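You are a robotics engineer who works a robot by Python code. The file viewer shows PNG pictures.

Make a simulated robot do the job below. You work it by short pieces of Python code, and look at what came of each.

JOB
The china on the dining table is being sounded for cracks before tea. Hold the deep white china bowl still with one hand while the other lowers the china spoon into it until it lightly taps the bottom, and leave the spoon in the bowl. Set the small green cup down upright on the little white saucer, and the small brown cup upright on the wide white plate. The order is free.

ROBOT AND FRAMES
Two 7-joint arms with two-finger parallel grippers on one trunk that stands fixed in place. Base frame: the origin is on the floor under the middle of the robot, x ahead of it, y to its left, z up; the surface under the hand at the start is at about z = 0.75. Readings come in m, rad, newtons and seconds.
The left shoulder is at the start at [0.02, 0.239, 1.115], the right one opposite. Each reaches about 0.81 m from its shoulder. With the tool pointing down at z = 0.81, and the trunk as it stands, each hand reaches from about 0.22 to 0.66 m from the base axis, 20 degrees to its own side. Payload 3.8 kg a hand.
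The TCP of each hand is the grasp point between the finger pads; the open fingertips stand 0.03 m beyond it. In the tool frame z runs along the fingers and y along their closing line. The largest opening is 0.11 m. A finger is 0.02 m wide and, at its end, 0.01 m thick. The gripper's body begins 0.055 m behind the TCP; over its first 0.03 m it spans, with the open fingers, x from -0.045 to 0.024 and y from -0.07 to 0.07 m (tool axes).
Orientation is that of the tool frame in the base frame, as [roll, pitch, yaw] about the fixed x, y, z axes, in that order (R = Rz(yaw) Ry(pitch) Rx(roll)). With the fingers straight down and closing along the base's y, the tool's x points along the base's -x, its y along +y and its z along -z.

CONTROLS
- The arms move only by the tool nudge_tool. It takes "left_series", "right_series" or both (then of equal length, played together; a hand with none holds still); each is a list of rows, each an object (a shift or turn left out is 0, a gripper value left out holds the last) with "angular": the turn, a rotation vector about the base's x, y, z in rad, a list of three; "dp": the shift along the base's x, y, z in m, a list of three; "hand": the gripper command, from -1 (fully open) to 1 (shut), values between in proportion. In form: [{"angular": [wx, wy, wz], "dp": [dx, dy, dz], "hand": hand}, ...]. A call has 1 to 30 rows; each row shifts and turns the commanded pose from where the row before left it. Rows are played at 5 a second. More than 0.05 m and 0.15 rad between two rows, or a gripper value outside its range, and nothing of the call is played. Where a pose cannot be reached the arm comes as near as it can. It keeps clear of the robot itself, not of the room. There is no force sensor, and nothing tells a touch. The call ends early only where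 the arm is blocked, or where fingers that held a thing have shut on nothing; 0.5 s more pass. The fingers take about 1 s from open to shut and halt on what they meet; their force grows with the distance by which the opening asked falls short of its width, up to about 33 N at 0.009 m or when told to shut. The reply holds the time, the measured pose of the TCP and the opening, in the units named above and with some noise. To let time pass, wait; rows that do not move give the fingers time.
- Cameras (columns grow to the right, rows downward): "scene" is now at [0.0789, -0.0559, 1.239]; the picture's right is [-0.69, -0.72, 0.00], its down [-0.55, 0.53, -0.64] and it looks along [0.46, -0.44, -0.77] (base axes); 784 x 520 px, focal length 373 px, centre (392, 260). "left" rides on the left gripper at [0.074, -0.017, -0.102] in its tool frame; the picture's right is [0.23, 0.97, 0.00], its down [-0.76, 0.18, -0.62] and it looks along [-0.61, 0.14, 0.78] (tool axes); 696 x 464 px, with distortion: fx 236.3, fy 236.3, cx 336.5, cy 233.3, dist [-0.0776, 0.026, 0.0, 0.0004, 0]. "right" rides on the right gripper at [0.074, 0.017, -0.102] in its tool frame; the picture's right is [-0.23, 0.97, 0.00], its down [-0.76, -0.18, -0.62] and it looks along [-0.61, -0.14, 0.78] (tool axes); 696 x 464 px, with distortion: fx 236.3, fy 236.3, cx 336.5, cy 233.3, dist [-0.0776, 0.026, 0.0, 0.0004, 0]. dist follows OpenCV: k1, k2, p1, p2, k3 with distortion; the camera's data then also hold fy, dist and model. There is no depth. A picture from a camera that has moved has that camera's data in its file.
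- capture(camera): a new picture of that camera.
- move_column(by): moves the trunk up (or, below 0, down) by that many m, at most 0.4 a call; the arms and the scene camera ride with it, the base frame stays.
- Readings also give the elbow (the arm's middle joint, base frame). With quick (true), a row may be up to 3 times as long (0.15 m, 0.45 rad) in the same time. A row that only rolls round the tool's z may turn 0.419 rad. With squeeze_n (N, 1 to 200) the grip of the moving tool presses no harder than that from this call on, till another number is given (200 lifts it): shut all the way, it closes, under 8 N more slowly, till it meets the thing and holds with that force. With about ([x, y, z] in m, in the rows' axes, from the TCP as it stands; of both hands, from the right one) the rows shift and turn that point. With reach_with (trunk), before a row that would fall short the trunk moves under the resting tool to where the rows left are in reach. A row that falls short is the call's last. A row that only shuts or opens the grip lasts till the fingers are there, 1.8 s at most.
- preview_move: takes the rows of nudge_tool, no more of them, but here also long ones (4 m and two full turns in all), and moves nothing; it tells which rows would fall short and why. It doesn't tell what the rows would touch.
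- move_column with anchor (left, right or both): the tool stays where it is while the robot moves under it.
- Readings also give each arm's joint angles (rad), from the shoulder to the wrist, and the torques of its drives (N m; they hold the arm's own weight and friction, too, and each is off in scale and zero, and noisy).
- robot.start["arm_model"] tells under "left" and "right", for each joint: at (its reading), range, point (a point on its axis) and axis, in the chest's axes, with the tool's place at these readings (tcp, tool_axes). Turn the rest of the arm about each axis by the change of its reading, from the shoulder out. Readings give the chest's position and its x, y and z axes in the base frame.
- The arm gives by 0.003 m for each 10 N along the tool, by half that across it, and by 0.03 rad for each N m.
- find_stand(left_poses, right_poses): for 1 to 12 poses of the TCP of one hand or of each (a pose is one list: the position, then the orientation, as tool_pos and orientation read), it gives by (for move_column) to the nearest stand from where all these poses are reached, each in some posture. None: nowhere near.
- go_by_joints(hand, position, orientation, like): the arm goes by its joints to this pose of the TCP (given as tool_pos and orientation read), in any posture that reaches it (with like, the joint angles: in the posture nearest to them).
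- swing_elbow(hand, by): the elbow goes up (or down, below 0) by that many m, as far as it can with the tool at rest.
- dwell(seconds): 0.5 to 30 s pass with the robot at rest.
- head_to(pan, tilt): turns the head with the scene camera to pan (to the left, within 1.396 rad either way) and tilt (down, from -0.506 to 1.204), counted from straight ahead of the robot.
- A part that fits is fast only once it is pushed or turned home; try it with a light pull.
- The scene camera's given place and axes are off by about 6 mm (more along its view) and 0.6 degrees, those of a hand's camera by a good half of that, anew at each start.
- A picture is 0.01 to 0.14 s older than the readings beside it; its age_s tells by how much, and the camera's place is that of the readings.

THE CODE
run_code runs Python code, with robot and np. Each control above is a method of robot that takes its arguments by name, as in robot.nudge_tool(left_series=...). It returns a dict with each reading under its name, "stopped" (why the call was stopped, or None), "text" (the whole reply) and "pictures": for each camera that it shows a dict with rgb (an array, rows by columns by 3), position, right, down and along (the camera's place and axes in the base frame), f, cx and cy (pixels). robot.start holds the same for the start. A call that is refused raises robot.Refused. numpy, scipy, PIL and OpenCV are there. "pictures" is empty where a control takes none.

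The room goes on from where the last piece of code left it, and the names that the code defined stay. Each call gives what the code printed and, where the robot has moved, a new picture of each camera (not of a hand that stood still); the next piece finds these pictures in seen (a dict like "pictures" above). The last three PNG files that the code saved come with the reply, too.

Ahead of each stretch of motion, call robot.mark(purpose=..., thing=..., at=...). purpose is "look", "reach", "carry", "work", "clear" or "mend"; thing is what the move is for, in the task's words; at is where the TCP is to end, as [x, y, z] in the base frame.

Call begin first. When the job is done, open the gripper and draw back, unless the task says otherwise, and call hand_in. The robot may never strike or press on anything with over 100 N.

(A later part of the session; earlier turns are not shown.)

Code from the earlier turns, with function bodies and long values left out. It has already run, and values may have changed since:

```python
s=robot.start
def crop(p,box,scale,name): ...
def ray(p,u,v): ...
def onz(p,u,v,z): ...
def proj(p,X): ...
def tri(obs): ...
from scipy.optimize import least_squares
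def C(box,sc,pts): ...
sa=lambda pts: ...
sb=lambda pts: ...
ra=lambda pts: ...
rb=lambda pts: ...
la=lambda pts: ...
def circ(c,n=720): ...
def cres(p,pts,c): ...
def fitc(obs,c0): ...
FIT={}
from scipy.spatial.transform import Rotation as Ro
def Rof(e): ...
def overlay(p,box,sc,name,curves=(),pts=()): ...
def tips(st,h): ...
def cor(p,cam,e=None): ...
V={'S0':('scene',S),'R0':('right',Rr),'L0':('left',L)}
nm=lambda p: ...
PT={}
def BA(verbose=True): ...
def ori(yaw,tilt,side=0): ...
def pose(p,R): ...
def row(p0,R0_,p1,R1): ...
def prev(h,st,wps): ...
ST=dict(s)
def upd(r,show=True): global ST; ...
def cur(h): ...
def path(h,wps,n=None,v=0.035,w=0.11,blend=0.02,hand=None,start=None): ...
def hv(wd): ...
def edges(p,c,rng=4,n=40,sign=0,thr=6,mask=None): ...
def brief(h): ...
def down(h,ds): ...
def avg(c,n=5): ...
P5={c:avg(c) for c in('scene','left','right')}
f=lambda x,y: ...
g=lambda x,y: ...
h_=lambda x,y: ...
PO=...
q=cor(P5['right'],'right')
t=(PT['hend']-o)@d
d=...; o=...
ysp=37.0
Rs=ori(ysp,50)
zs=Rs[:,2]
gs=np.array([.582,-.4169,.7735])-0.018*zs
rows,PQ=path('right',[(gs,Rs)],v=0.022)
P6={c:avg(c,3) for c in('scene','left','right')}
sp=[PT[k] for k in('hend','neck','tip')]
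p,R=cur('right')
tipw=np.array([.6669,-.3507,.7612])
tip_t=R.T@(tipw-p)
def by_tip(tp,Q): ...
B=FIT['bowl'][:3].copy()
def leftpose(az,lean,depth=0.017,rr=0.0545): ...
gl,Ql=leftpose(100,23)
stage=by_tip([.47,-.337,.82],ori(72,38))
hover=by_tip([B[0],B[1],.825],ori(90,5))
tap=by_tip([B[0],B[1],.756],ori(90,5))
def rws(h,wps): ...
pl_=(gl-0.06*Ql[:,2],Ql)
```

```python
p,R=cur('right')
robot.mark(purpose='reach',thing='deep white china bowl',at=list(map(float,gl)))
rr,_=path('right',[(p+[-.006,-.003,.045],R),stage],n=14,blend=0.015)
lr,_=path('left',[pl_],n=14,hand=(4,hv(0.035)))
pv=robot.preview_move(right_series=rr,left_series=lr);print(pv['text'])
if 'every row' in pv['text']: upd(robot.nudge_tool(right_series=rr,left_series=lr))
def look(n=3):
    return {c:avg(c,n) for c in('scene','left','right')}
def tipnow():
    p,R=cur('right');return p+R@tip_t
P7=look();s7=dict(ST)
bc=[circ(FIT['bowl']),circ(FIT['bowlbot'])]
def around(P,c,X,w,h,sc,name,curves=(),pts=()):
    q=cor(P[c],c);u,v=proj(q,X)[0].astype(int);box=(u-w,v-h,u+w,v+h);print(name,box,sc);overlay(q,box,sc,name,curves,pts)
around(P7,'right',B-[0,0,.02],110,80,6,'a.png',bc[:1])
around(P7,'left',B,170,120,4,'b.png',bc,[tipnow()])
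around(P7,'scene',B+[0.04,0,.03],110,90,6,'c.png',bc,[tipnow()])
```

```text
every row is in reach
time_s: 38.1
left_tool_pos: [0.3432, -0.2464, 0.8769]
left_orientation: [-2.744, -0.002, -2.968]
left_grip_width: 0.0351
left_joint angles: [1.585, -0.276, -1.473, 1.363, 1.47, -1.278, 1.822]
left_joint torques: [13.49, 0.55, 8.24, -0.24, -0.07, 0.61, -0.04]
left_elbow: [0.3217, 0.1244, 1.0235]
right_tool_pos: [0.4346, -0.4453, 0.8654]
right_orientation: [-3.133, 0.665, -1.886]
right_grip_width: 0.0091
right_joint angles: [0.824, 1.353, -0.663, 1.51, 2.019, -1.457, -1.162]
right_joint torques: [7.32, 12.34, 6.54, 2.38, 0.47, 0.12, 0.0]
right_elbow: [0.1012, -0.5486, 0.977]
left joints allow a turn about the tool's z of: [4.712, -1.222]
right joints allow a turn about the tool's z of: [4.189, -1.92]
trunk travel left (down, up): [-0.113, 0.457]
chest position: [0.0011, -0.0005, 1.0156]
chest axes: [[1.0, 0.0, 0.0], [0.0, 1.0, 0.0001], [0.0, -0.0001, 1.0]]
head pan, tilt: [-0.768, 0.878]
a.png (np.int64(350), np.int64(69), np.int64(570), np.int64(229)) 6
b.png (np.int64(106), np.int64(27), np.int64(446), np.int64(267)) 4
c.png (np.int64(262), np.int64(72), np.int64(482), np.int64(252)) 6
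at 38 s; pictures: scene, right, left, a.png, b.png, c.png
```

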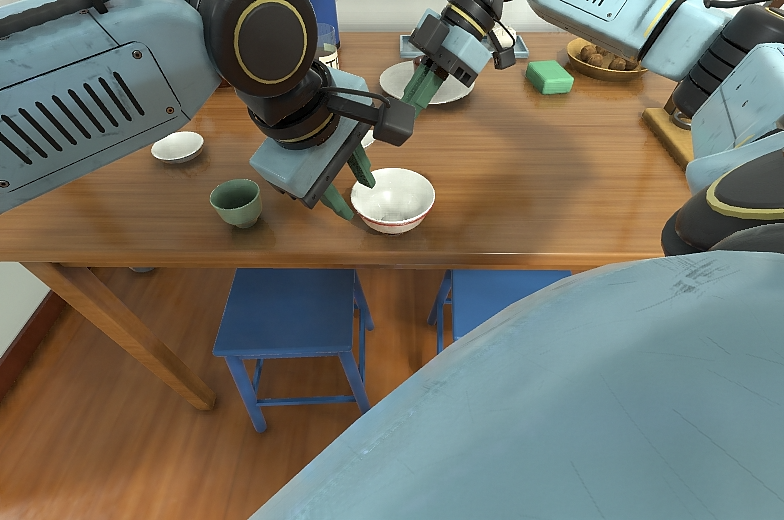

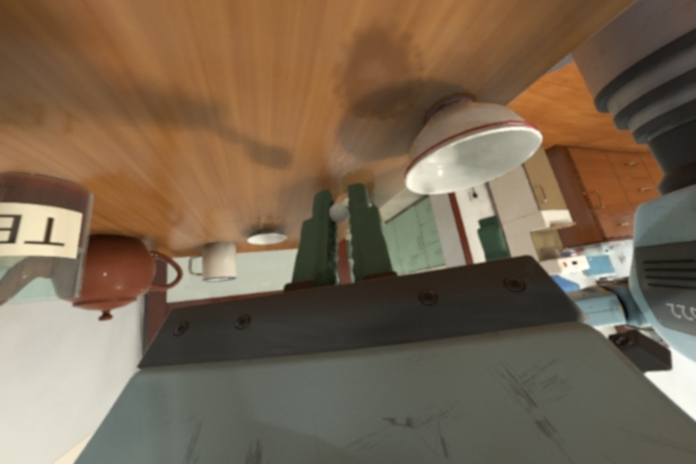

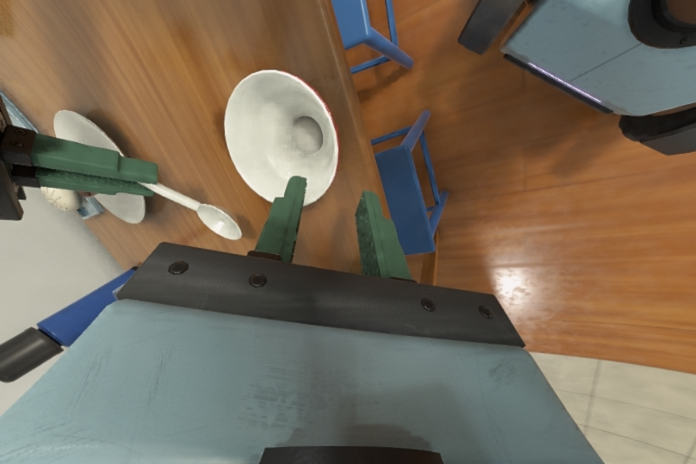

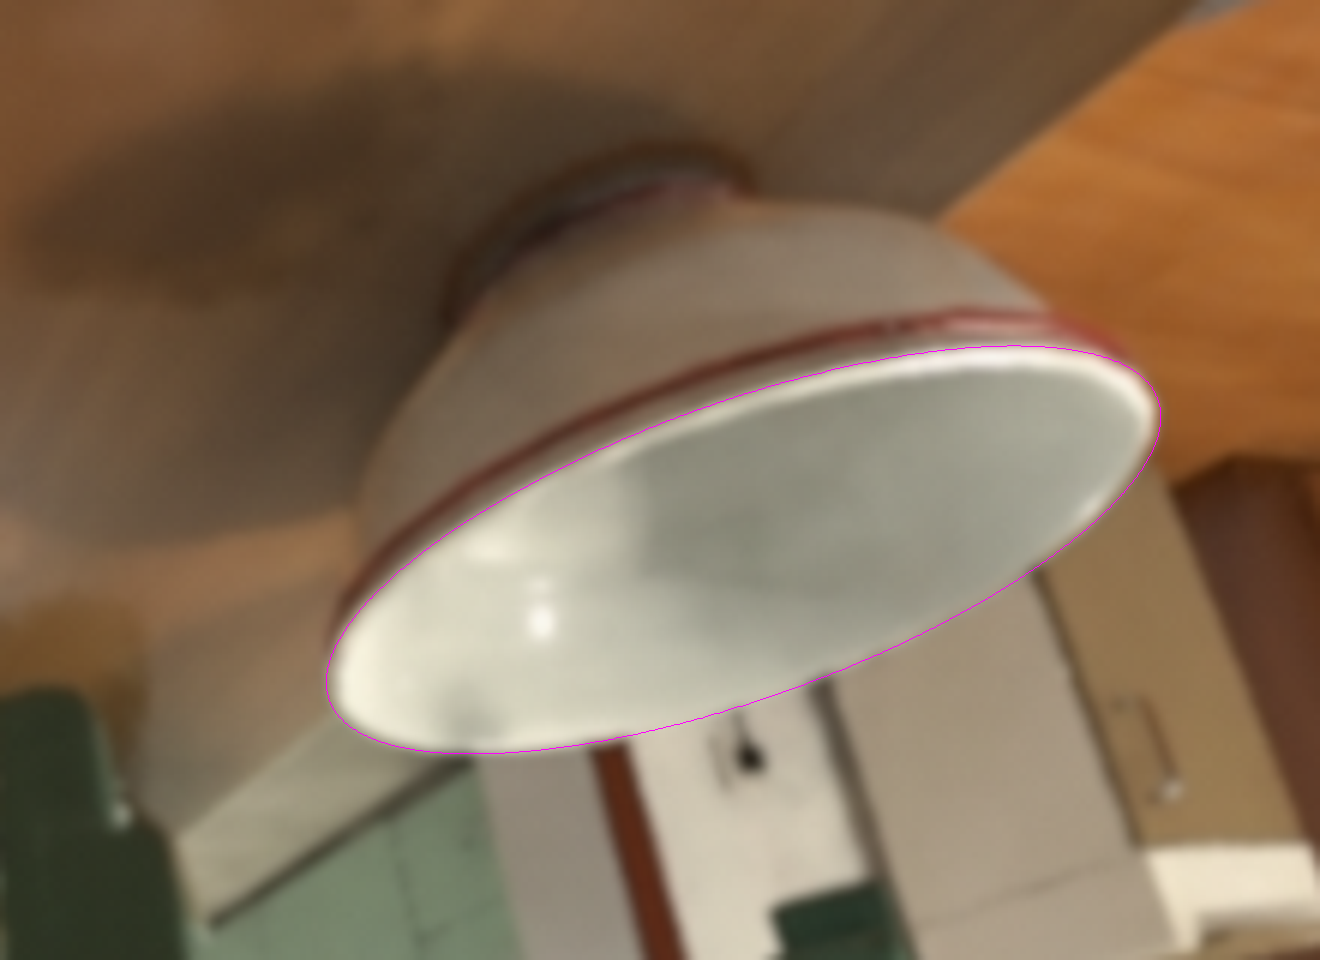

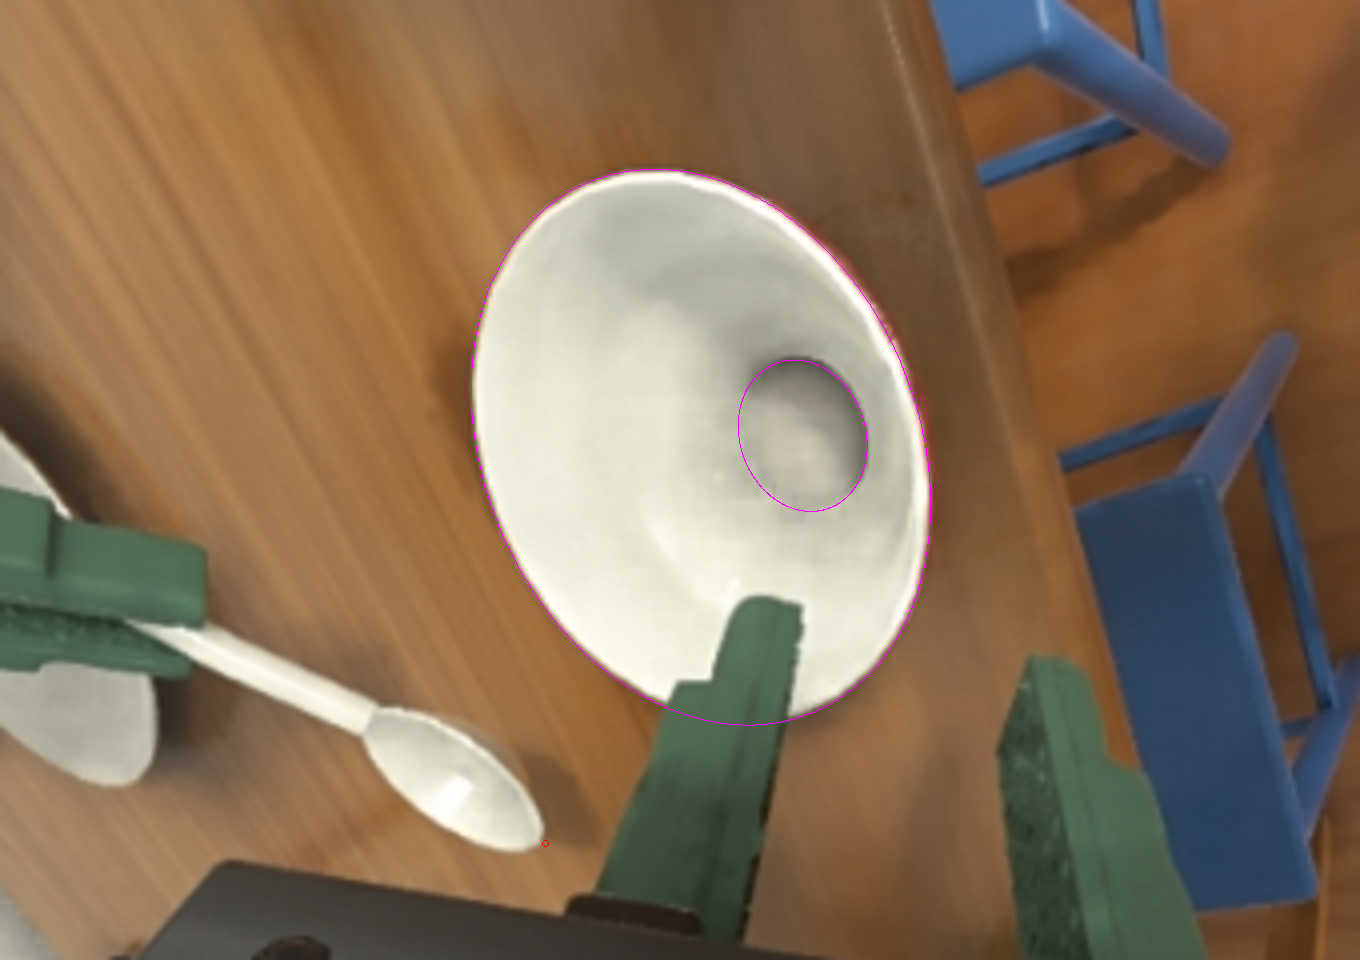

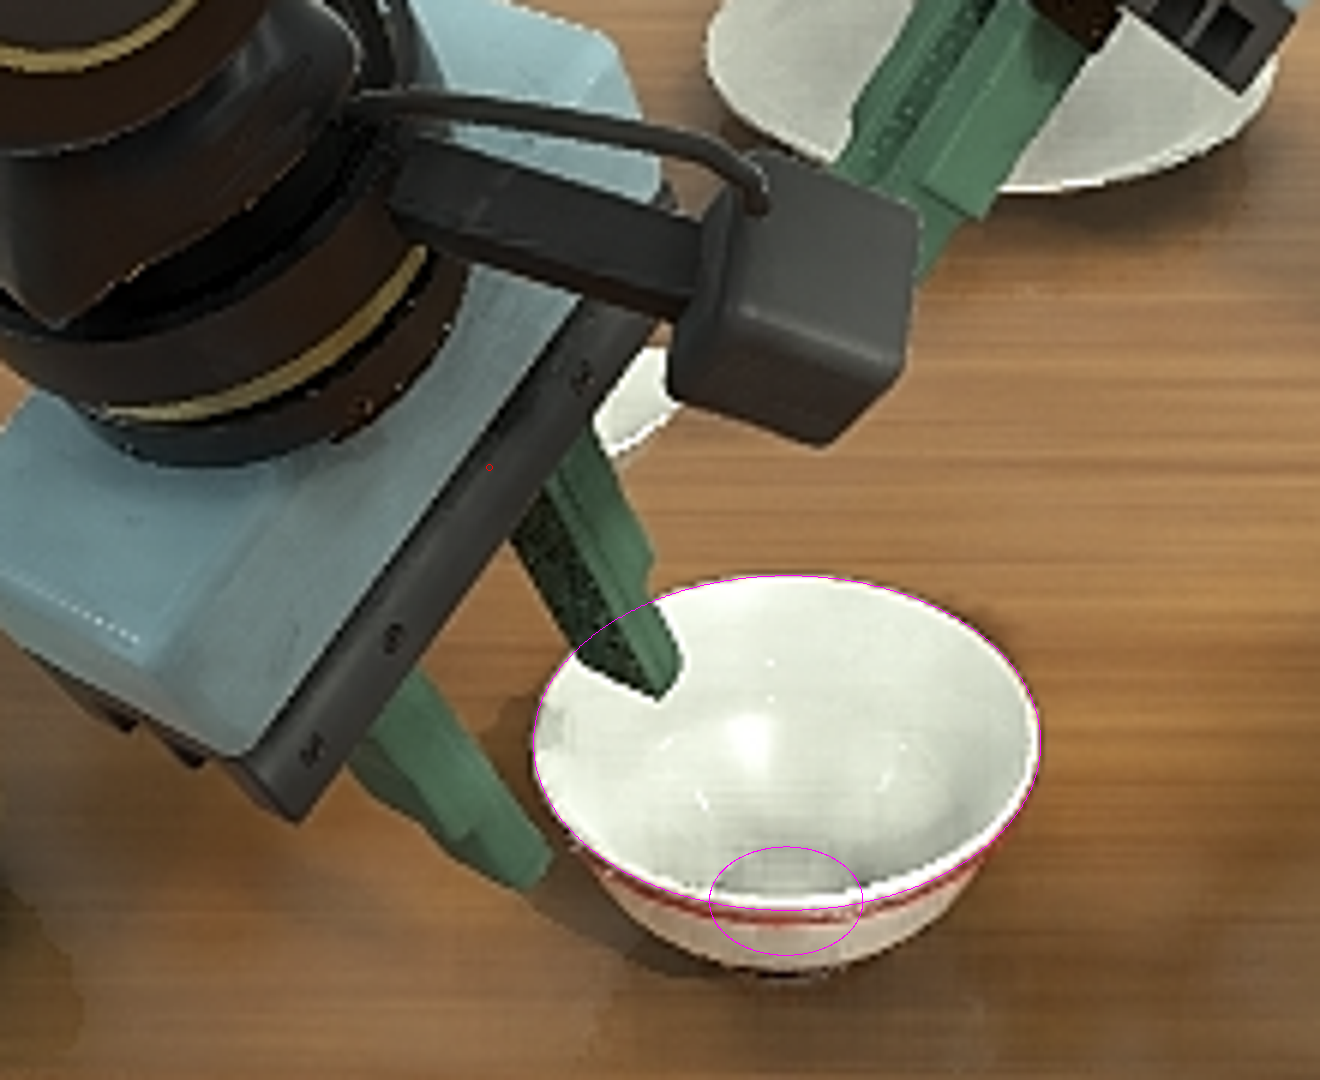

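```python
q=cor(P7['right'],'right')
for side in([(1150,385),(1120,350),(1085,322),(1045,298),(1000,260),(950,228),(900,212),(830,203),(765,198),(750,170)],[(326,660),(335,610),(358,560),(358,510),(372,460),(410,390),(450,335),(445,290)]):
    pts=C((350,69),6,side);rays=[ray(q,*u) for u in pts];o=[]
    for z in np.arange(.807,.749,-.004):
        o.append((round(z,3),round(min(np.linalg.norm((a+d*(z-a[2])/d[2]-B)[:2]) for a,d in rays),4)))
    print(np.array(o).T)
im=P7['left']['rgb'][60:215,215:350].astype(float);im=np.clip((im-110)*1.9,0,255).astype(np.uint8);crop(im,(0,0,135,155),7,'a.png')
```

```text
[[0.807  0.803  0.799  0.795  0.791  0.787  0.783  0.779  0.775  0.771  0.767  0.763  0.759  0.755  0.751 ]
 [0.0563 0.0555 0.0542 0.0524 0.0506 0.0497 0.0479 0.0461 0.0433 0.0395 0.0361 0.0319 0.0284 0.0259 0.0247]]
[[0.807  0.803  0.799  0.795  0.791  0.787  0.783  0.779  0.775  0.771  0.767  0.763  0.759  0.755  0.751 ]
 [0.0569 0.0556 0.0539 0.0511 0.0485 0.0472 0.047  0.0455 0.0431 0.0401 0.0367 0.0329 0.0291 0.0261 0.0244]]
at 38 s; pictures: a.png
```

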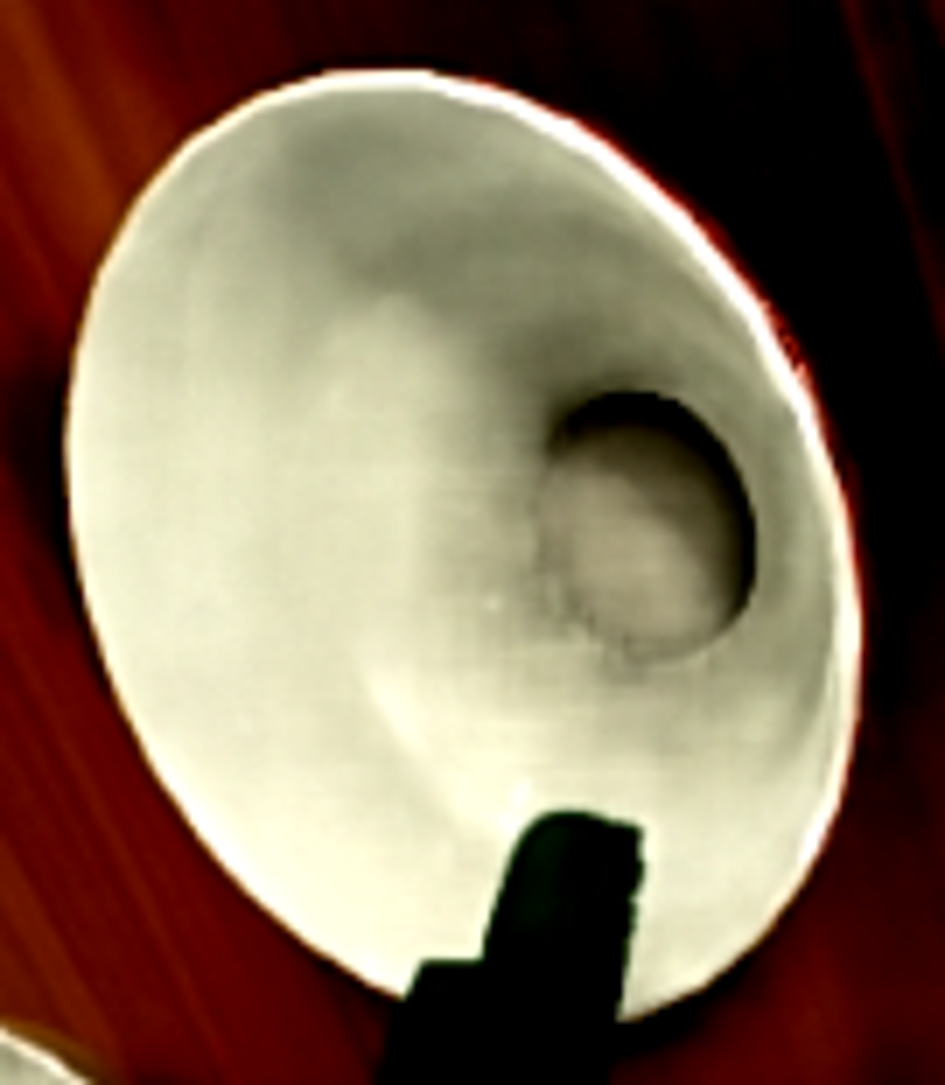

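```python
gl,Ql=leftpose(100,22.5,depth=0.018,rr=0.0546)
robot.mark(purpose='reach',thing='deep white china bowl',at=list(map(float,gl)))
lr,_=path('left',[(gl,Ql)],v=0.022)
upd(robot.nudge_tool(left_series=lr),False);brief('left');e=Ql.T@(cur('left')[0]-gl);print(e)
if abs(e[1])<0.002 and np.linalg.norm(e)<0.005:
    upd(robot.nudge_tool(left_series=[{'hand':hv(0.012)},{'hand':hv(0.0005)}]))
P8=look();s8=dict(ST)
around(P8,'right',B-[0,0,.0],110,90,5,'a.png',bc[:1])
around(P8,'left',B,170,115,4,'b.png',bc,[tipnow()])
```

```text
39.6 [0.3487, -0.2698, 0.8168] [-2.744, -0.002, -2.97] 0.0351 [13.48, -0.78, 7.89, 0.28, -0.11, 0.65, -0.02] None
[-0.00030226  0.00129555  0.00107289]
time_s: 40.8
left_tool_pos: [0.3488, -0.2697, 0.8167]
left_orientation: [-2.747, -0.003, -2.971]
left_grip_width: 0.0037
left_joint angles: [1.478, -0.354, -1.555, 1.234, 1.398, -1.201, 1.773]
left_joint torques: [14.68, -1.45, 8.69, -0.25, 0.0, 0.68, -0.06]
left_elbow: [0.3114, 0.097, 0.9914]
right_tool_pos: [0.4349, -0.4451, 0.8652]
right_orientation: [-3.133, 0.665, -1.886]
right_grip_width: 0.0091
right_joint angles: [0.824, 1.351, -0.663, 1.51, 2.018, -1.457, -1.162]
right_joint torques: [7.41, 12.75, 6.39, 2.44, 0.47, 0.23, -0.01]
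right_elbow: [0.1006, -0.5492, 0.9755]
left joints allow a turn about the tool's z of: [4.712, -1.222]
trunk travel left (down, up): [-0.113, 0.457]
chest position: [0.0012, -0.0005, 1.0156]
chest axes: [[1.0, 0.0, -0.0001], [0.0, 1.0, 0.0001], [0.0001, -0.0001, 1.0]]
head pan, tilt: [-0.768, 0.878]
a.png (np.int64(357), np.int64(78), np.int64(577), np.int64(258)) 5
b.png (np.int64(83), np.int64(63), np.int64(423), np.int64(293)) 4
at 41 s; pictures: scene, left, a.png, b.png
```

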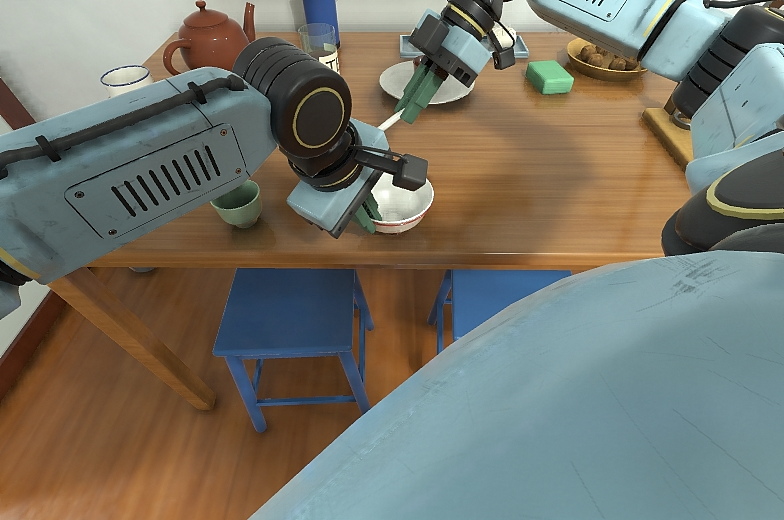

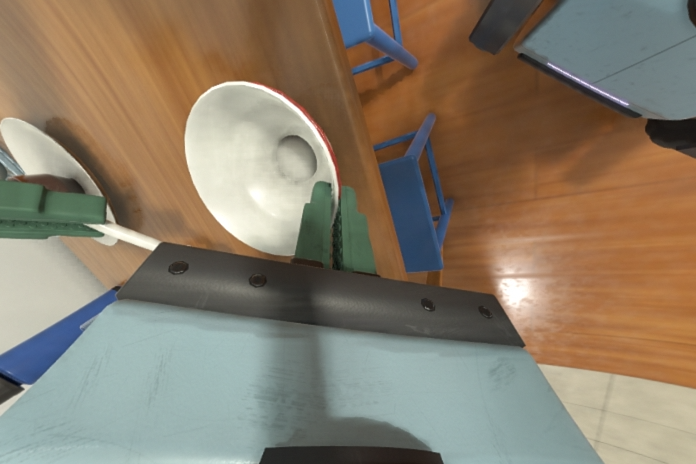

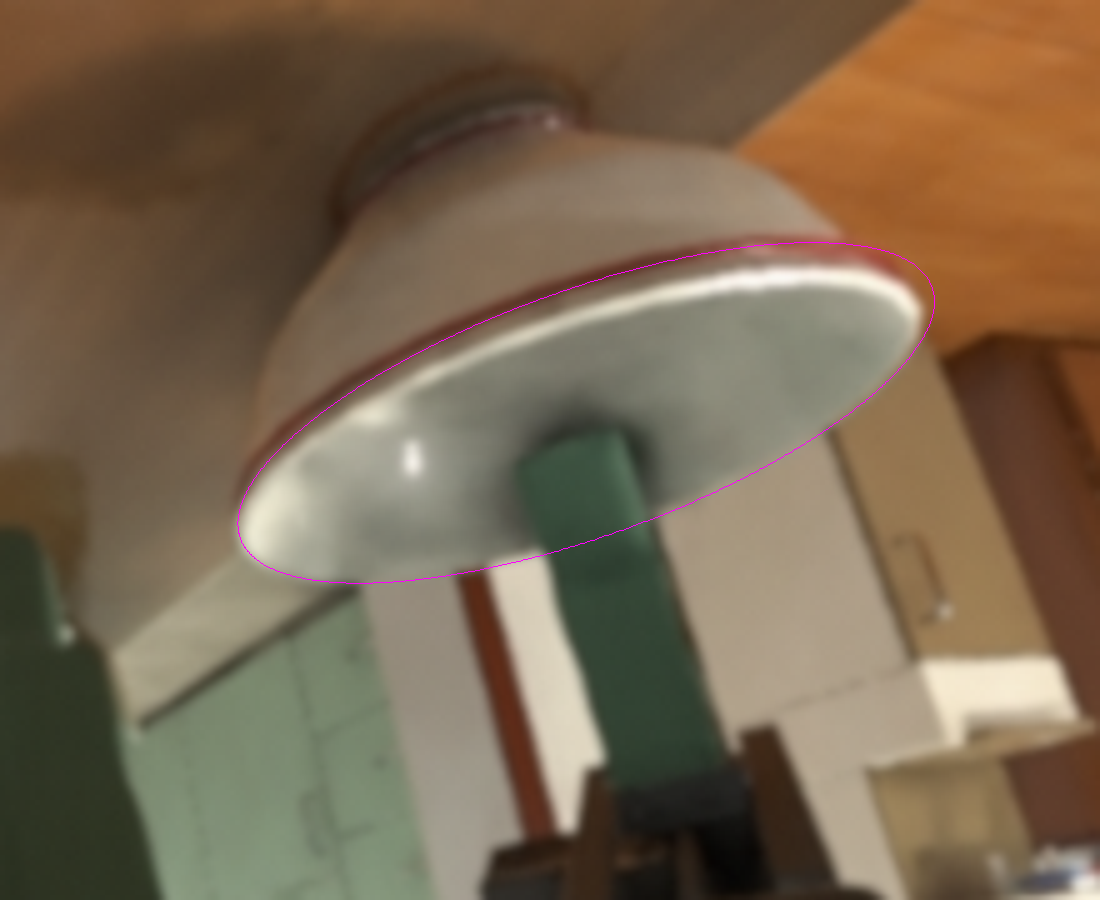

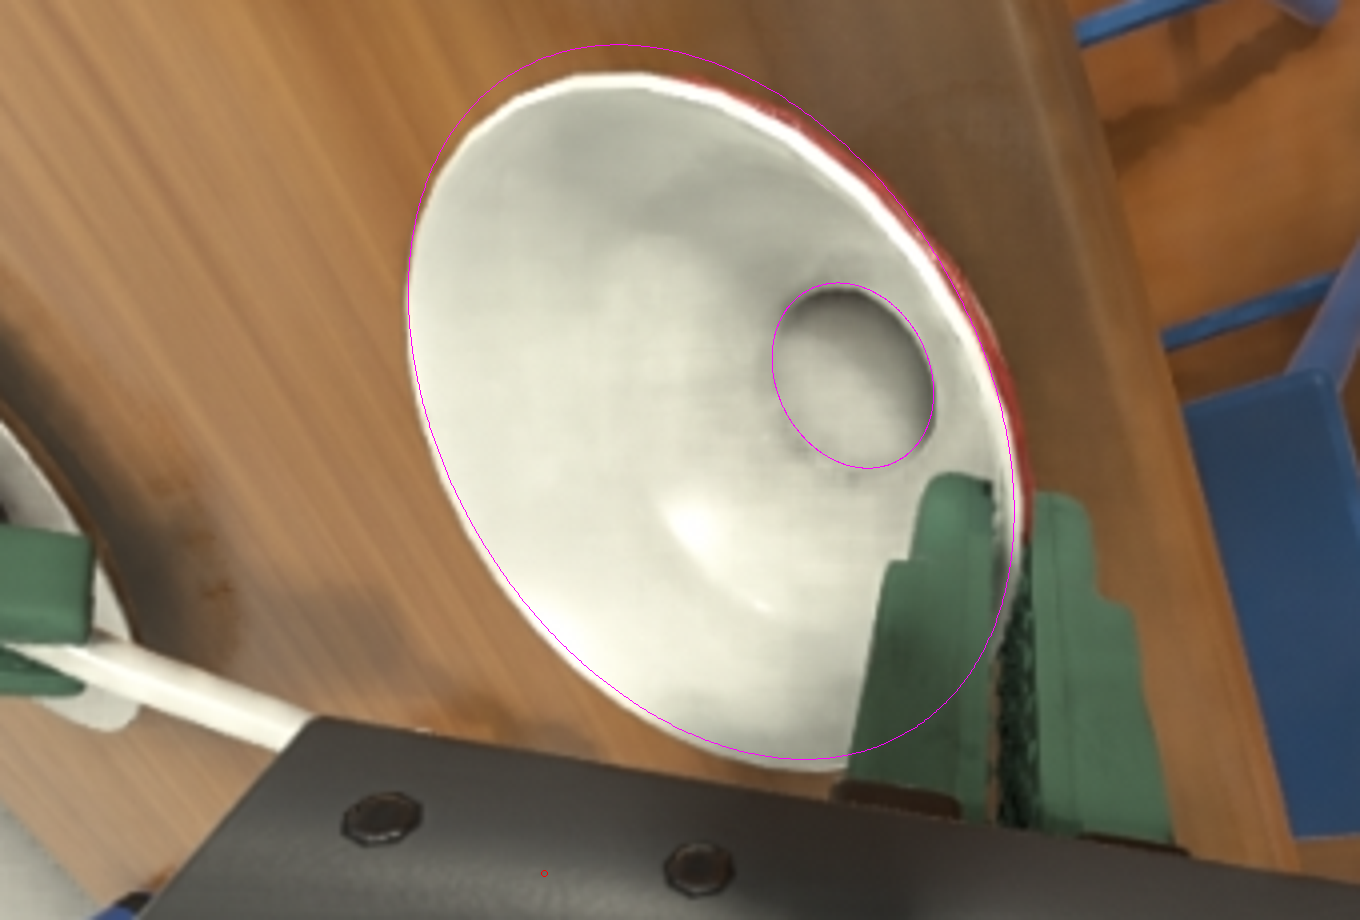

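```python
def tcirc(x,dz=0,r=0.0564):
    return circ([0,0,dz,r])@Ro.from_rotvec([x[3],x[4],0]).as_matrix().T+x[:3]
def tres(p,pts,X):
    q=proj(p,X);out=[]
    for u in pts:
        i=np.argmin(((q[:-1]-u)**2).sum(1));t=q[i+1]-q[i];t/=np.linalg.norm(t);d=u-q[i];out.append(t[0]*d[1]-t[1]*d[0])
    return np.array(out)
pr_=C((357,78),5,[(240,530),(330,425),(480,340),(640,287),(800,265),(922,315),(850,418),(700,500),(480,570),(350,583)])
pl2=C((83,63),4,[(407,310),(455,145),(620,71),(790,122),(930,250),(1010,440),(810,771),(640,715),(480,540)])
r=least_squares(lambda x:np.r_[tres(cor(P8['right'],'right'),pr_,tcirc(x)),tres(cor(P8['left'],'left'),pl2,tcirc(x))],np.r_[B,.01,.01],diff_step=1e-3)
xb=r.x;Bb=tcirc(xb,-0.052,0)[0];print(xb,np.degrees(xb[3:]),Bb,r.fun.round(1))
Qt=ori(90,5)
tgt=Bb+[0,0.007,0]
hover=by_tip([tgt[0],tgt[1],.828],Qt);inb=by_tip([tgt[0],tgt[1],.775],Qt)
robot.mark(purpose='carry',thing='china spoon',at=list(map(float,by_tip(tgt,Qt)[0])))
mid=by_tip([.40,-.33,.835],ori(85,14))
rr,PQ=path('right',[mid,hover,inb],v=0.022,w=0.09,blend=0.01)
for a,b in PQ: print(a.round(3),(a+b@tip_t).round(3),np.linalg.norm((a+b@tip_t-xb[:3])[:2]).round(3))
pv=robot.preview_move(right_series=rr);print(pv['text'])
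# clearance between the two gripper bodies
def box(p,R,x,y,z):
    g=np.array(np.meshgrid(np.linspace(*x,8),np.linspace(*y,14),np.linspace(*z,8))).reshape(3,-1).T;return p+g@R.T
from scipy.spatial import cKDTree
def body(p,R): return np.r_[box(p,R,(-.045,.024),(-.066,.066),(-.125,-.055)),box(p,R,(-.01,.01),(-.022,.022),(-.055,.03)),box(p,R,(.06,.1),(-.04,.04),(-.135,-.09))]
T=cKDTree(body(*cur('left')));print([round(T.query(body(a,b))[0].min(),3) for a,b in PQ+[by_tip(tgt,Qt)]])
```

```text
[ 0.36046287 -0.32675728  0.80790238 -0.01971816  0.00893562] [-1.12976747  0.51197327] [ 0.35999826 -0.32778254  0.75591456] [-1.5 -1.   0.3  0.5  0.5  0.2  0.4 -0.2 -0.3 -0.7  0.4  0.3 -1.4 -0.5  0.7 -0.8  0.2  0.2 -0.8]
[ 0.435 -0.445  0.865] [ 0.471 -0.336  0.818] 0.111
[ 0.434 -0.444  0.867] [ 0.469 -0.336  0.818] 0.109
[ 0.43  -0.442  0.872] [ 0.462 -0.334  0.819] 0.102
[ 0.423 -0.437  0.882] [ 0.451 -0.332  0.821] 0.091
[ 0.416 -0.431  0.893] [ 0.438 -0.33   0.824] 0.078
[ 0.408 -0.426  0.904] [ 0.425 -0.33   0.827] 0.065
[ 0.401 -0.42   0.914] [ 0.412 -0.329  0.831] 0.052
[ 0.391 -0.413  0.924] [ 0.398 -0.329  0.833] 0.038
[ 0.377 -0.403  0.928] [ 0.38  -0.325  0.831] 0.019
[ 0.364 -0.393  0.926] [ 0.364 -0.322  0.825] 0.006
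[ 0.361 -0.391  0.909] [ 0.36  -0.321  0.807] 0.006
[ 0.361 -0.391  0.891] [ 0.36  -0.321  0.788] 0.006
[ 0.361 -0.391  0.88 ] [ 0.36  -0.321  0.778] 0.006
[ 0.361 -0.391  0.877] [ 0.36  -0.321  0.775] 0.006
every row is in reach
[np.float64(0.123), np.float64(0.122), np.float64(0.118), np.float64(0.111), np.float64(0.104), np.float64(0.098), np.float64(0.093), np.float64(0.087), np.float64(0.077), np.float64(0.068), np.float64(0.064), np.float64(0.057), np.float64(0.053), np.float64(0.052), np.float64(0.044)]
at 41 s; pictures: scene
```

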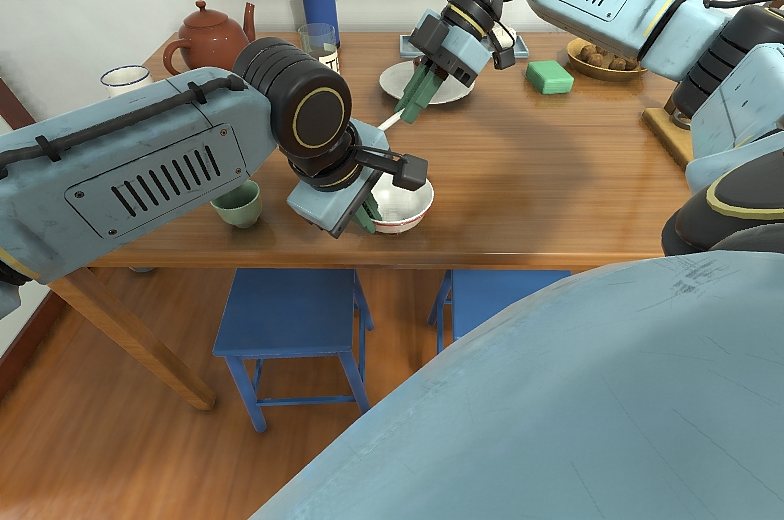

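```python
mid=by_tip([.405,-.33,.843],ori(84,16))
rr,PQ=path('right',[mid,hover,inb],v=0.02,w=0.08,blend=0.01)
pv=robot.preview_move(right_series=rr);print(pv['text'])
if 'every row' in pv['text']: upd(robot.nudge_tool(right_series=rr))
P9=look();s9=dict(ST)
bc=[tcirc(xb),tcirc(xb,-.052,.0185)]
around(P9,'right',B-[0,0,.0],110,90,5,'a.png',bc,[tipnow()])
around(P9,'left',B,120,110,5,'b.png',bc,[tipnow(),tgt])
```

```text
every row is in reach
time_s: 44.0
left_tool_pos: [0.3489, -0.2697, 0.8169]
left_orientation: [-2.747, -0.003, -2.971]
left_grip_width: 0.0037
left_joint angles: [1.48, -0.354, -1.553, 1.234, 1.398, -1.201, 1.773]
left_joint torques: [13.88, -1.33, 8.35, 0.0, -0.05, 0.78, -0.04]
left_elbow: [0.3114, 0.097, 0.9914]
right_tool_pos: [0.3603, -0.3926, 0.8791]
right_orientation: [3.138, 0.086, -1.568]
right_grip_width: 0.0091
right_joint angles: [1.075, 1.356, -0.84, 2.004, 1.656, -1.789, -0.944]
right_joint torques: [6.29, 7.06, 5.83, 1.57, 0.04, 0.11, -0.06]
right_elbow: [0.1106, -0.548, 0.9929]
right joints allow a turn about the tool's z of: [3.84, -1.92]
trunk travel left (down, up): [-0.113, 0.457]
chest position: [0.0012, -0.0005, 1.0153]
chest axes: [[1.0, 0.0, -0.0001], [0.0, 1.0, 0.0001], [0.0001, -0.0001, 1.0]]
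head pan, tilt: [-0.768, 0.878]
a.png (np.int64(245), np.int64(134), np.int64(465), np.int64(314)) 5
b.png (np.int64(133), np.int64(68), np.int64(373), np.int64(288)) 5
at 44 s; pictures: scene, right, a.png, b.png
```

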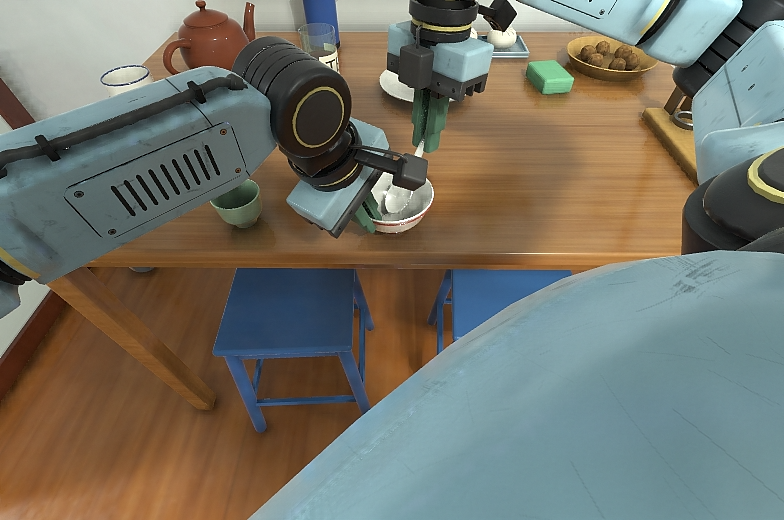

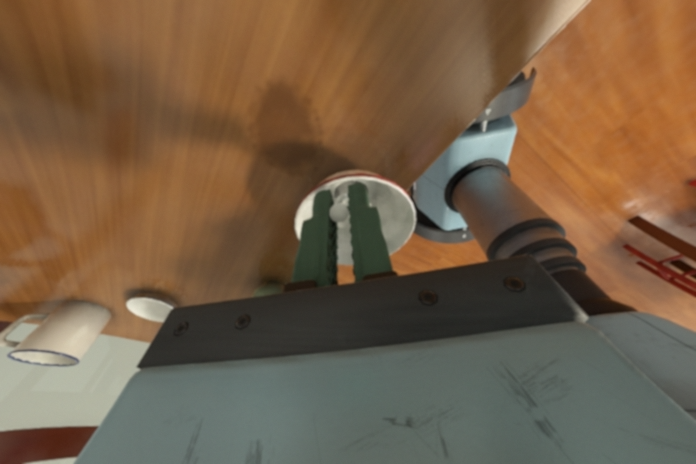

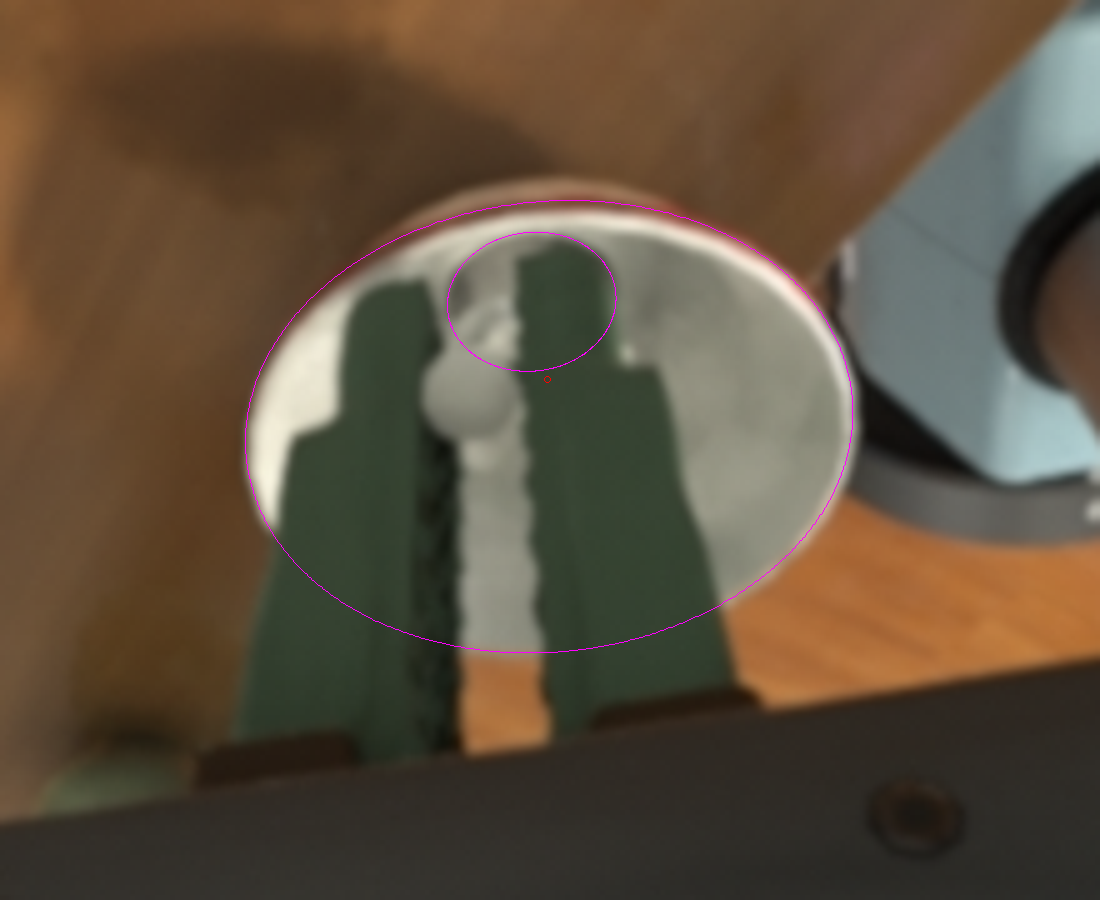

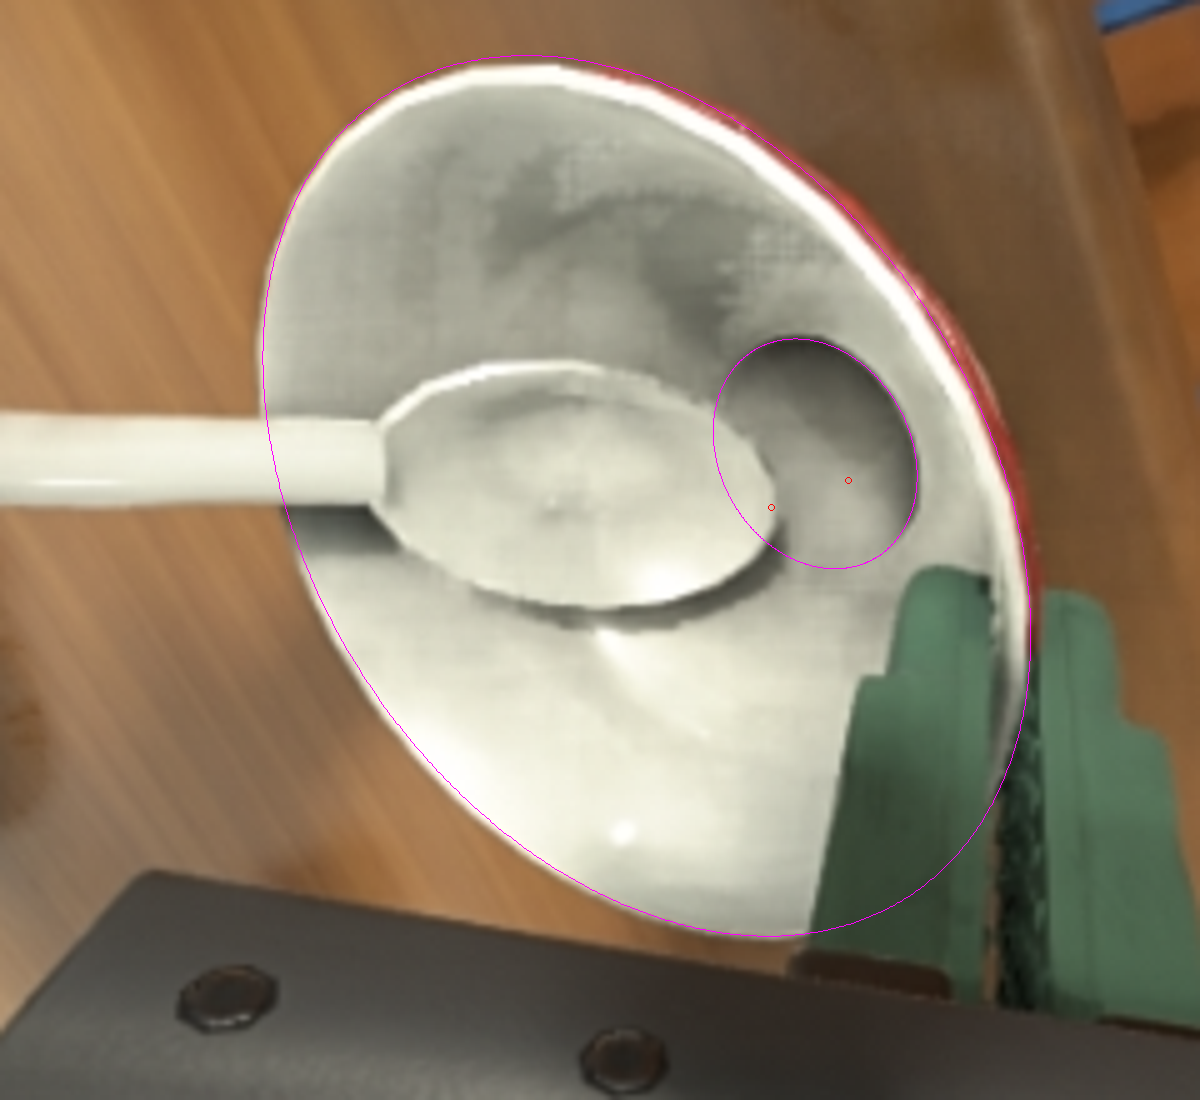

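```python
print(tipnow())
robot.mark(purpose='work',thing='china spoon',at=list(map(float,by_tip(tgt,Qt)[0])))
ds=[.002,.004,.004,.003,.003,.002,.002]
upd(robot.nudge_tool(right_series=[{'dp':[0,0.0005 if i<5 else 0,-d]} for i,d in enumerate(ds)]),False);brief('right');brief('left');print(tipnow())
P10=look();s10=dict(ST)
around(P10,'right',B-[0,0,.0],110,90,5,'a.png',bc,[tipnow()])
around(P10,'left',B,120,110,5,'b.png',bc,[tipnow()])
```

```text
[ 0.35902694 -0.32272692  0.77673109]
45.7 [0.3601, -0.3901, 0.8613] [3.139, 0.09, -1.569] 0.0091 [5.19, 7.21, 4.55, 1.84, 0.11, 0.16, -0.06] None
45.7 [0.3487, -0.2697, 0.8166] [-2.75, 0.002, -2.967] 0.0037 [14.66, -1.39, 8.81, -0.05, 0.1, 0.87, -0.03] None
[ 0.35900408 -0.31981649  0.7592104 ]
a.png (np.int64(248), np.int64(146), np.int64(468), np.int64(326)) 5
b.png (np.int64(135), np.int64(69), np.int64(375), np.int64(289)) 5
at 46 s; pictures: scene, right, a.png, b.png
```

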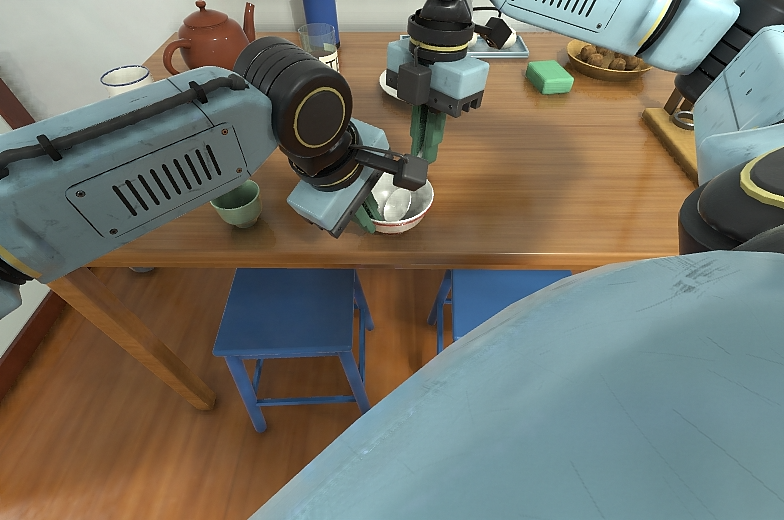

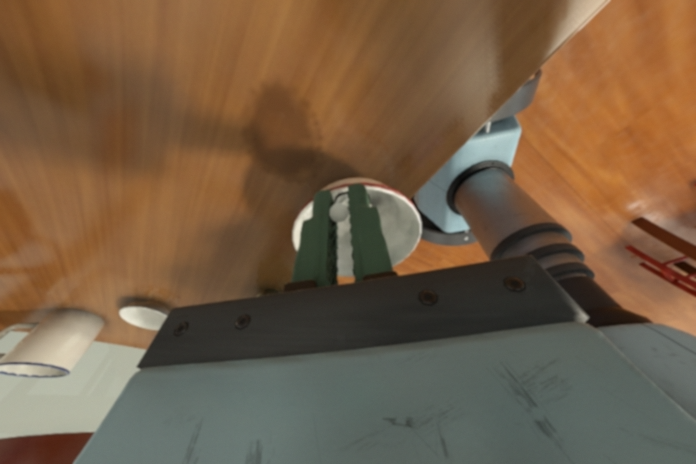

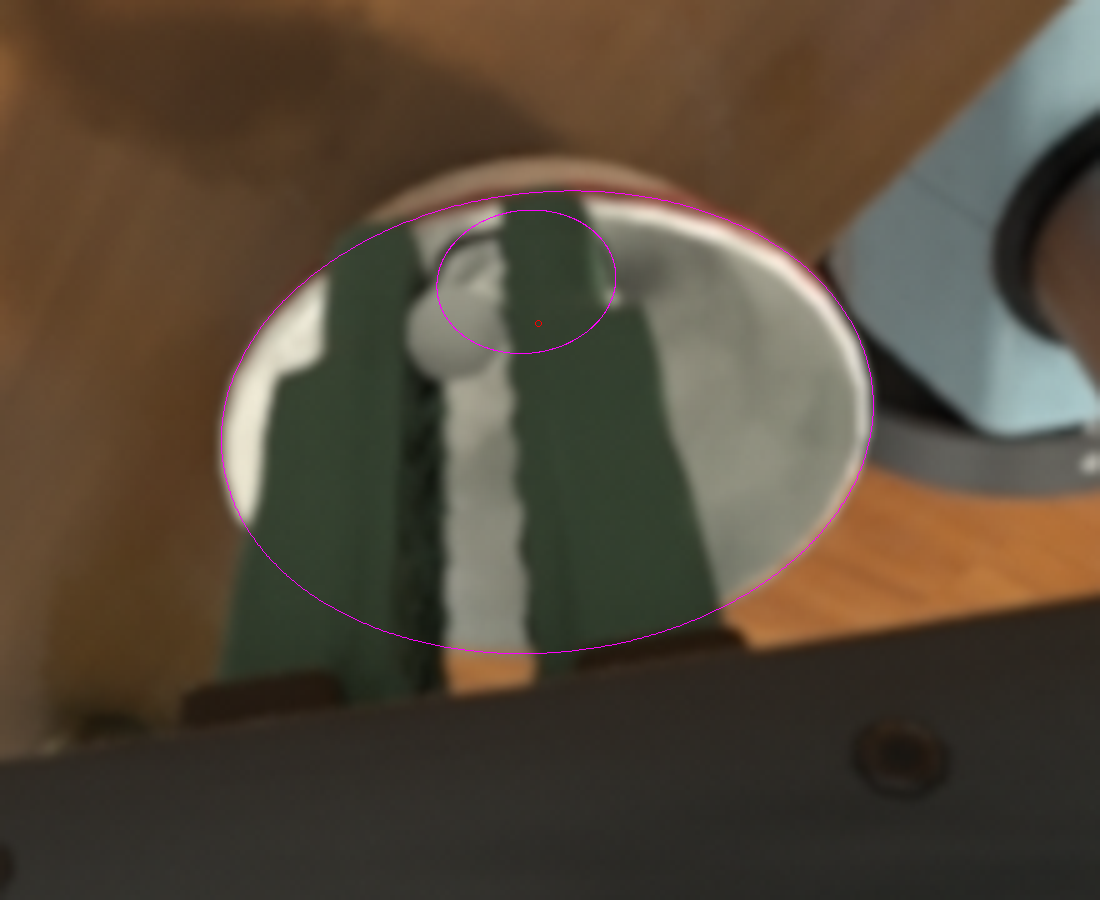

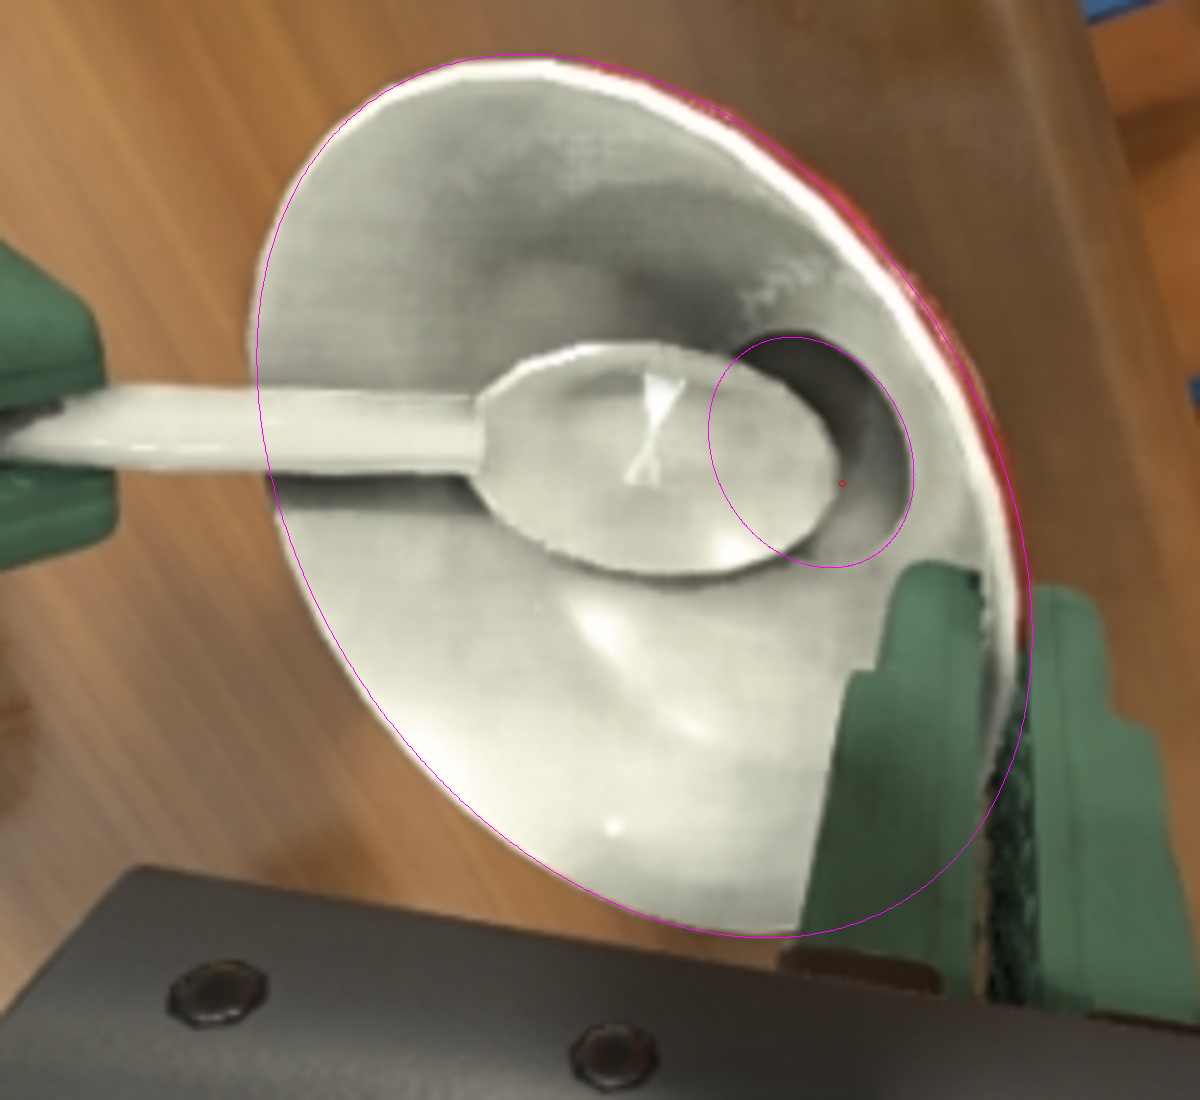

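```python
def cmp(a,b,box,sc,name):
    A=a['rgb'].astype(float).mean(2);Bq=b['rgb'].astype(float).mean(2)
    crop(np.clip(np.dstack([A,Bq,Bq]),0,255).astype(np.uint8),box,sc,name)
cmp(P9['left'],P10['left'],(170,40,460,290),4,'a.png')
cmp(P9['scene'],P10['scene'],(340,130,450,245),9,'b.png')
a=np.hstack([P['right']['rgb'][175:240,310:385] for P in(P7,P9,P10)]);crop(a,(0,0,225,65),7,'c.png')
def fk(h,q,st):
    m=s['arm_model'][h];T=np.eye(4);ax=[];pt=[]
    for i in range(7):
        a=np.array(m['axis'][i]);p=np.array(m['point'][i]);ax.append(T[:3,:3]@a);pt.append(T[:3,:3]@p+T[:3,3]+st['chest position'])
        Q=Ro.from_rotvec(a*(q[i]-m['at'][i])).as_matrix();D=np.eye(4);D[:3,:3]=Q;D[:3,3]=p-Q@p;T=T@D
    return np.array(ax),np.array(pt),T[:3,:3]@m['tcp']+T[:3,3]+st['chest position']
def force(h,sa_,sb_,X):
    ax,pt,_=fk(h,sb_[h+'_joint angles'],sb_);J=np.cross(ax,X-pt);dt=np.array(sb_[h+'_joint torques'])-sa_[h+'_joint torques'];w=1/np.array([.6,.6,.3,.3,.07,.07,.04])
    print(J.round(3).T,dt);return np.linalg.lstsq(-J*w[:,None],dt*w,rcond=None)[0]
print(force('right',s9,s10,tipnow()));print(force('left',s9,s10,tipnow()))
```

```text
[[ 0.256 -0.069  0.242 -0.194 -0.182  0.242  0.061]
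 [ 0.    -0.421  0.01   0.208  0.232  0.171  0.002]
 [ 0.338  0.041  0.316 -0.004  0.072  0.049  0.   ]] [-1.1   0.15 -1.28  0.27  0.07  0.05  0.  ]
[ 0.06253562 -1.30893     3.56186399]
[[ 0.256  0.556 -0.042 -0.413 -0.234 -0.013  0.024]
 [ 0.     0.36  -0.21  -0.069  0.003 -0.233  0.006]
 [ 0.338 -0.051  0.403  0.041 -0.024  0.119 -0.001]] [ 0.78 -0.06  0.46 -0.05  0.15  0.09  0.01]
[ 0.58246006 -0.48163407 -1.51229589]
at 46 s; pictures: a.png, b.png, c.png
```

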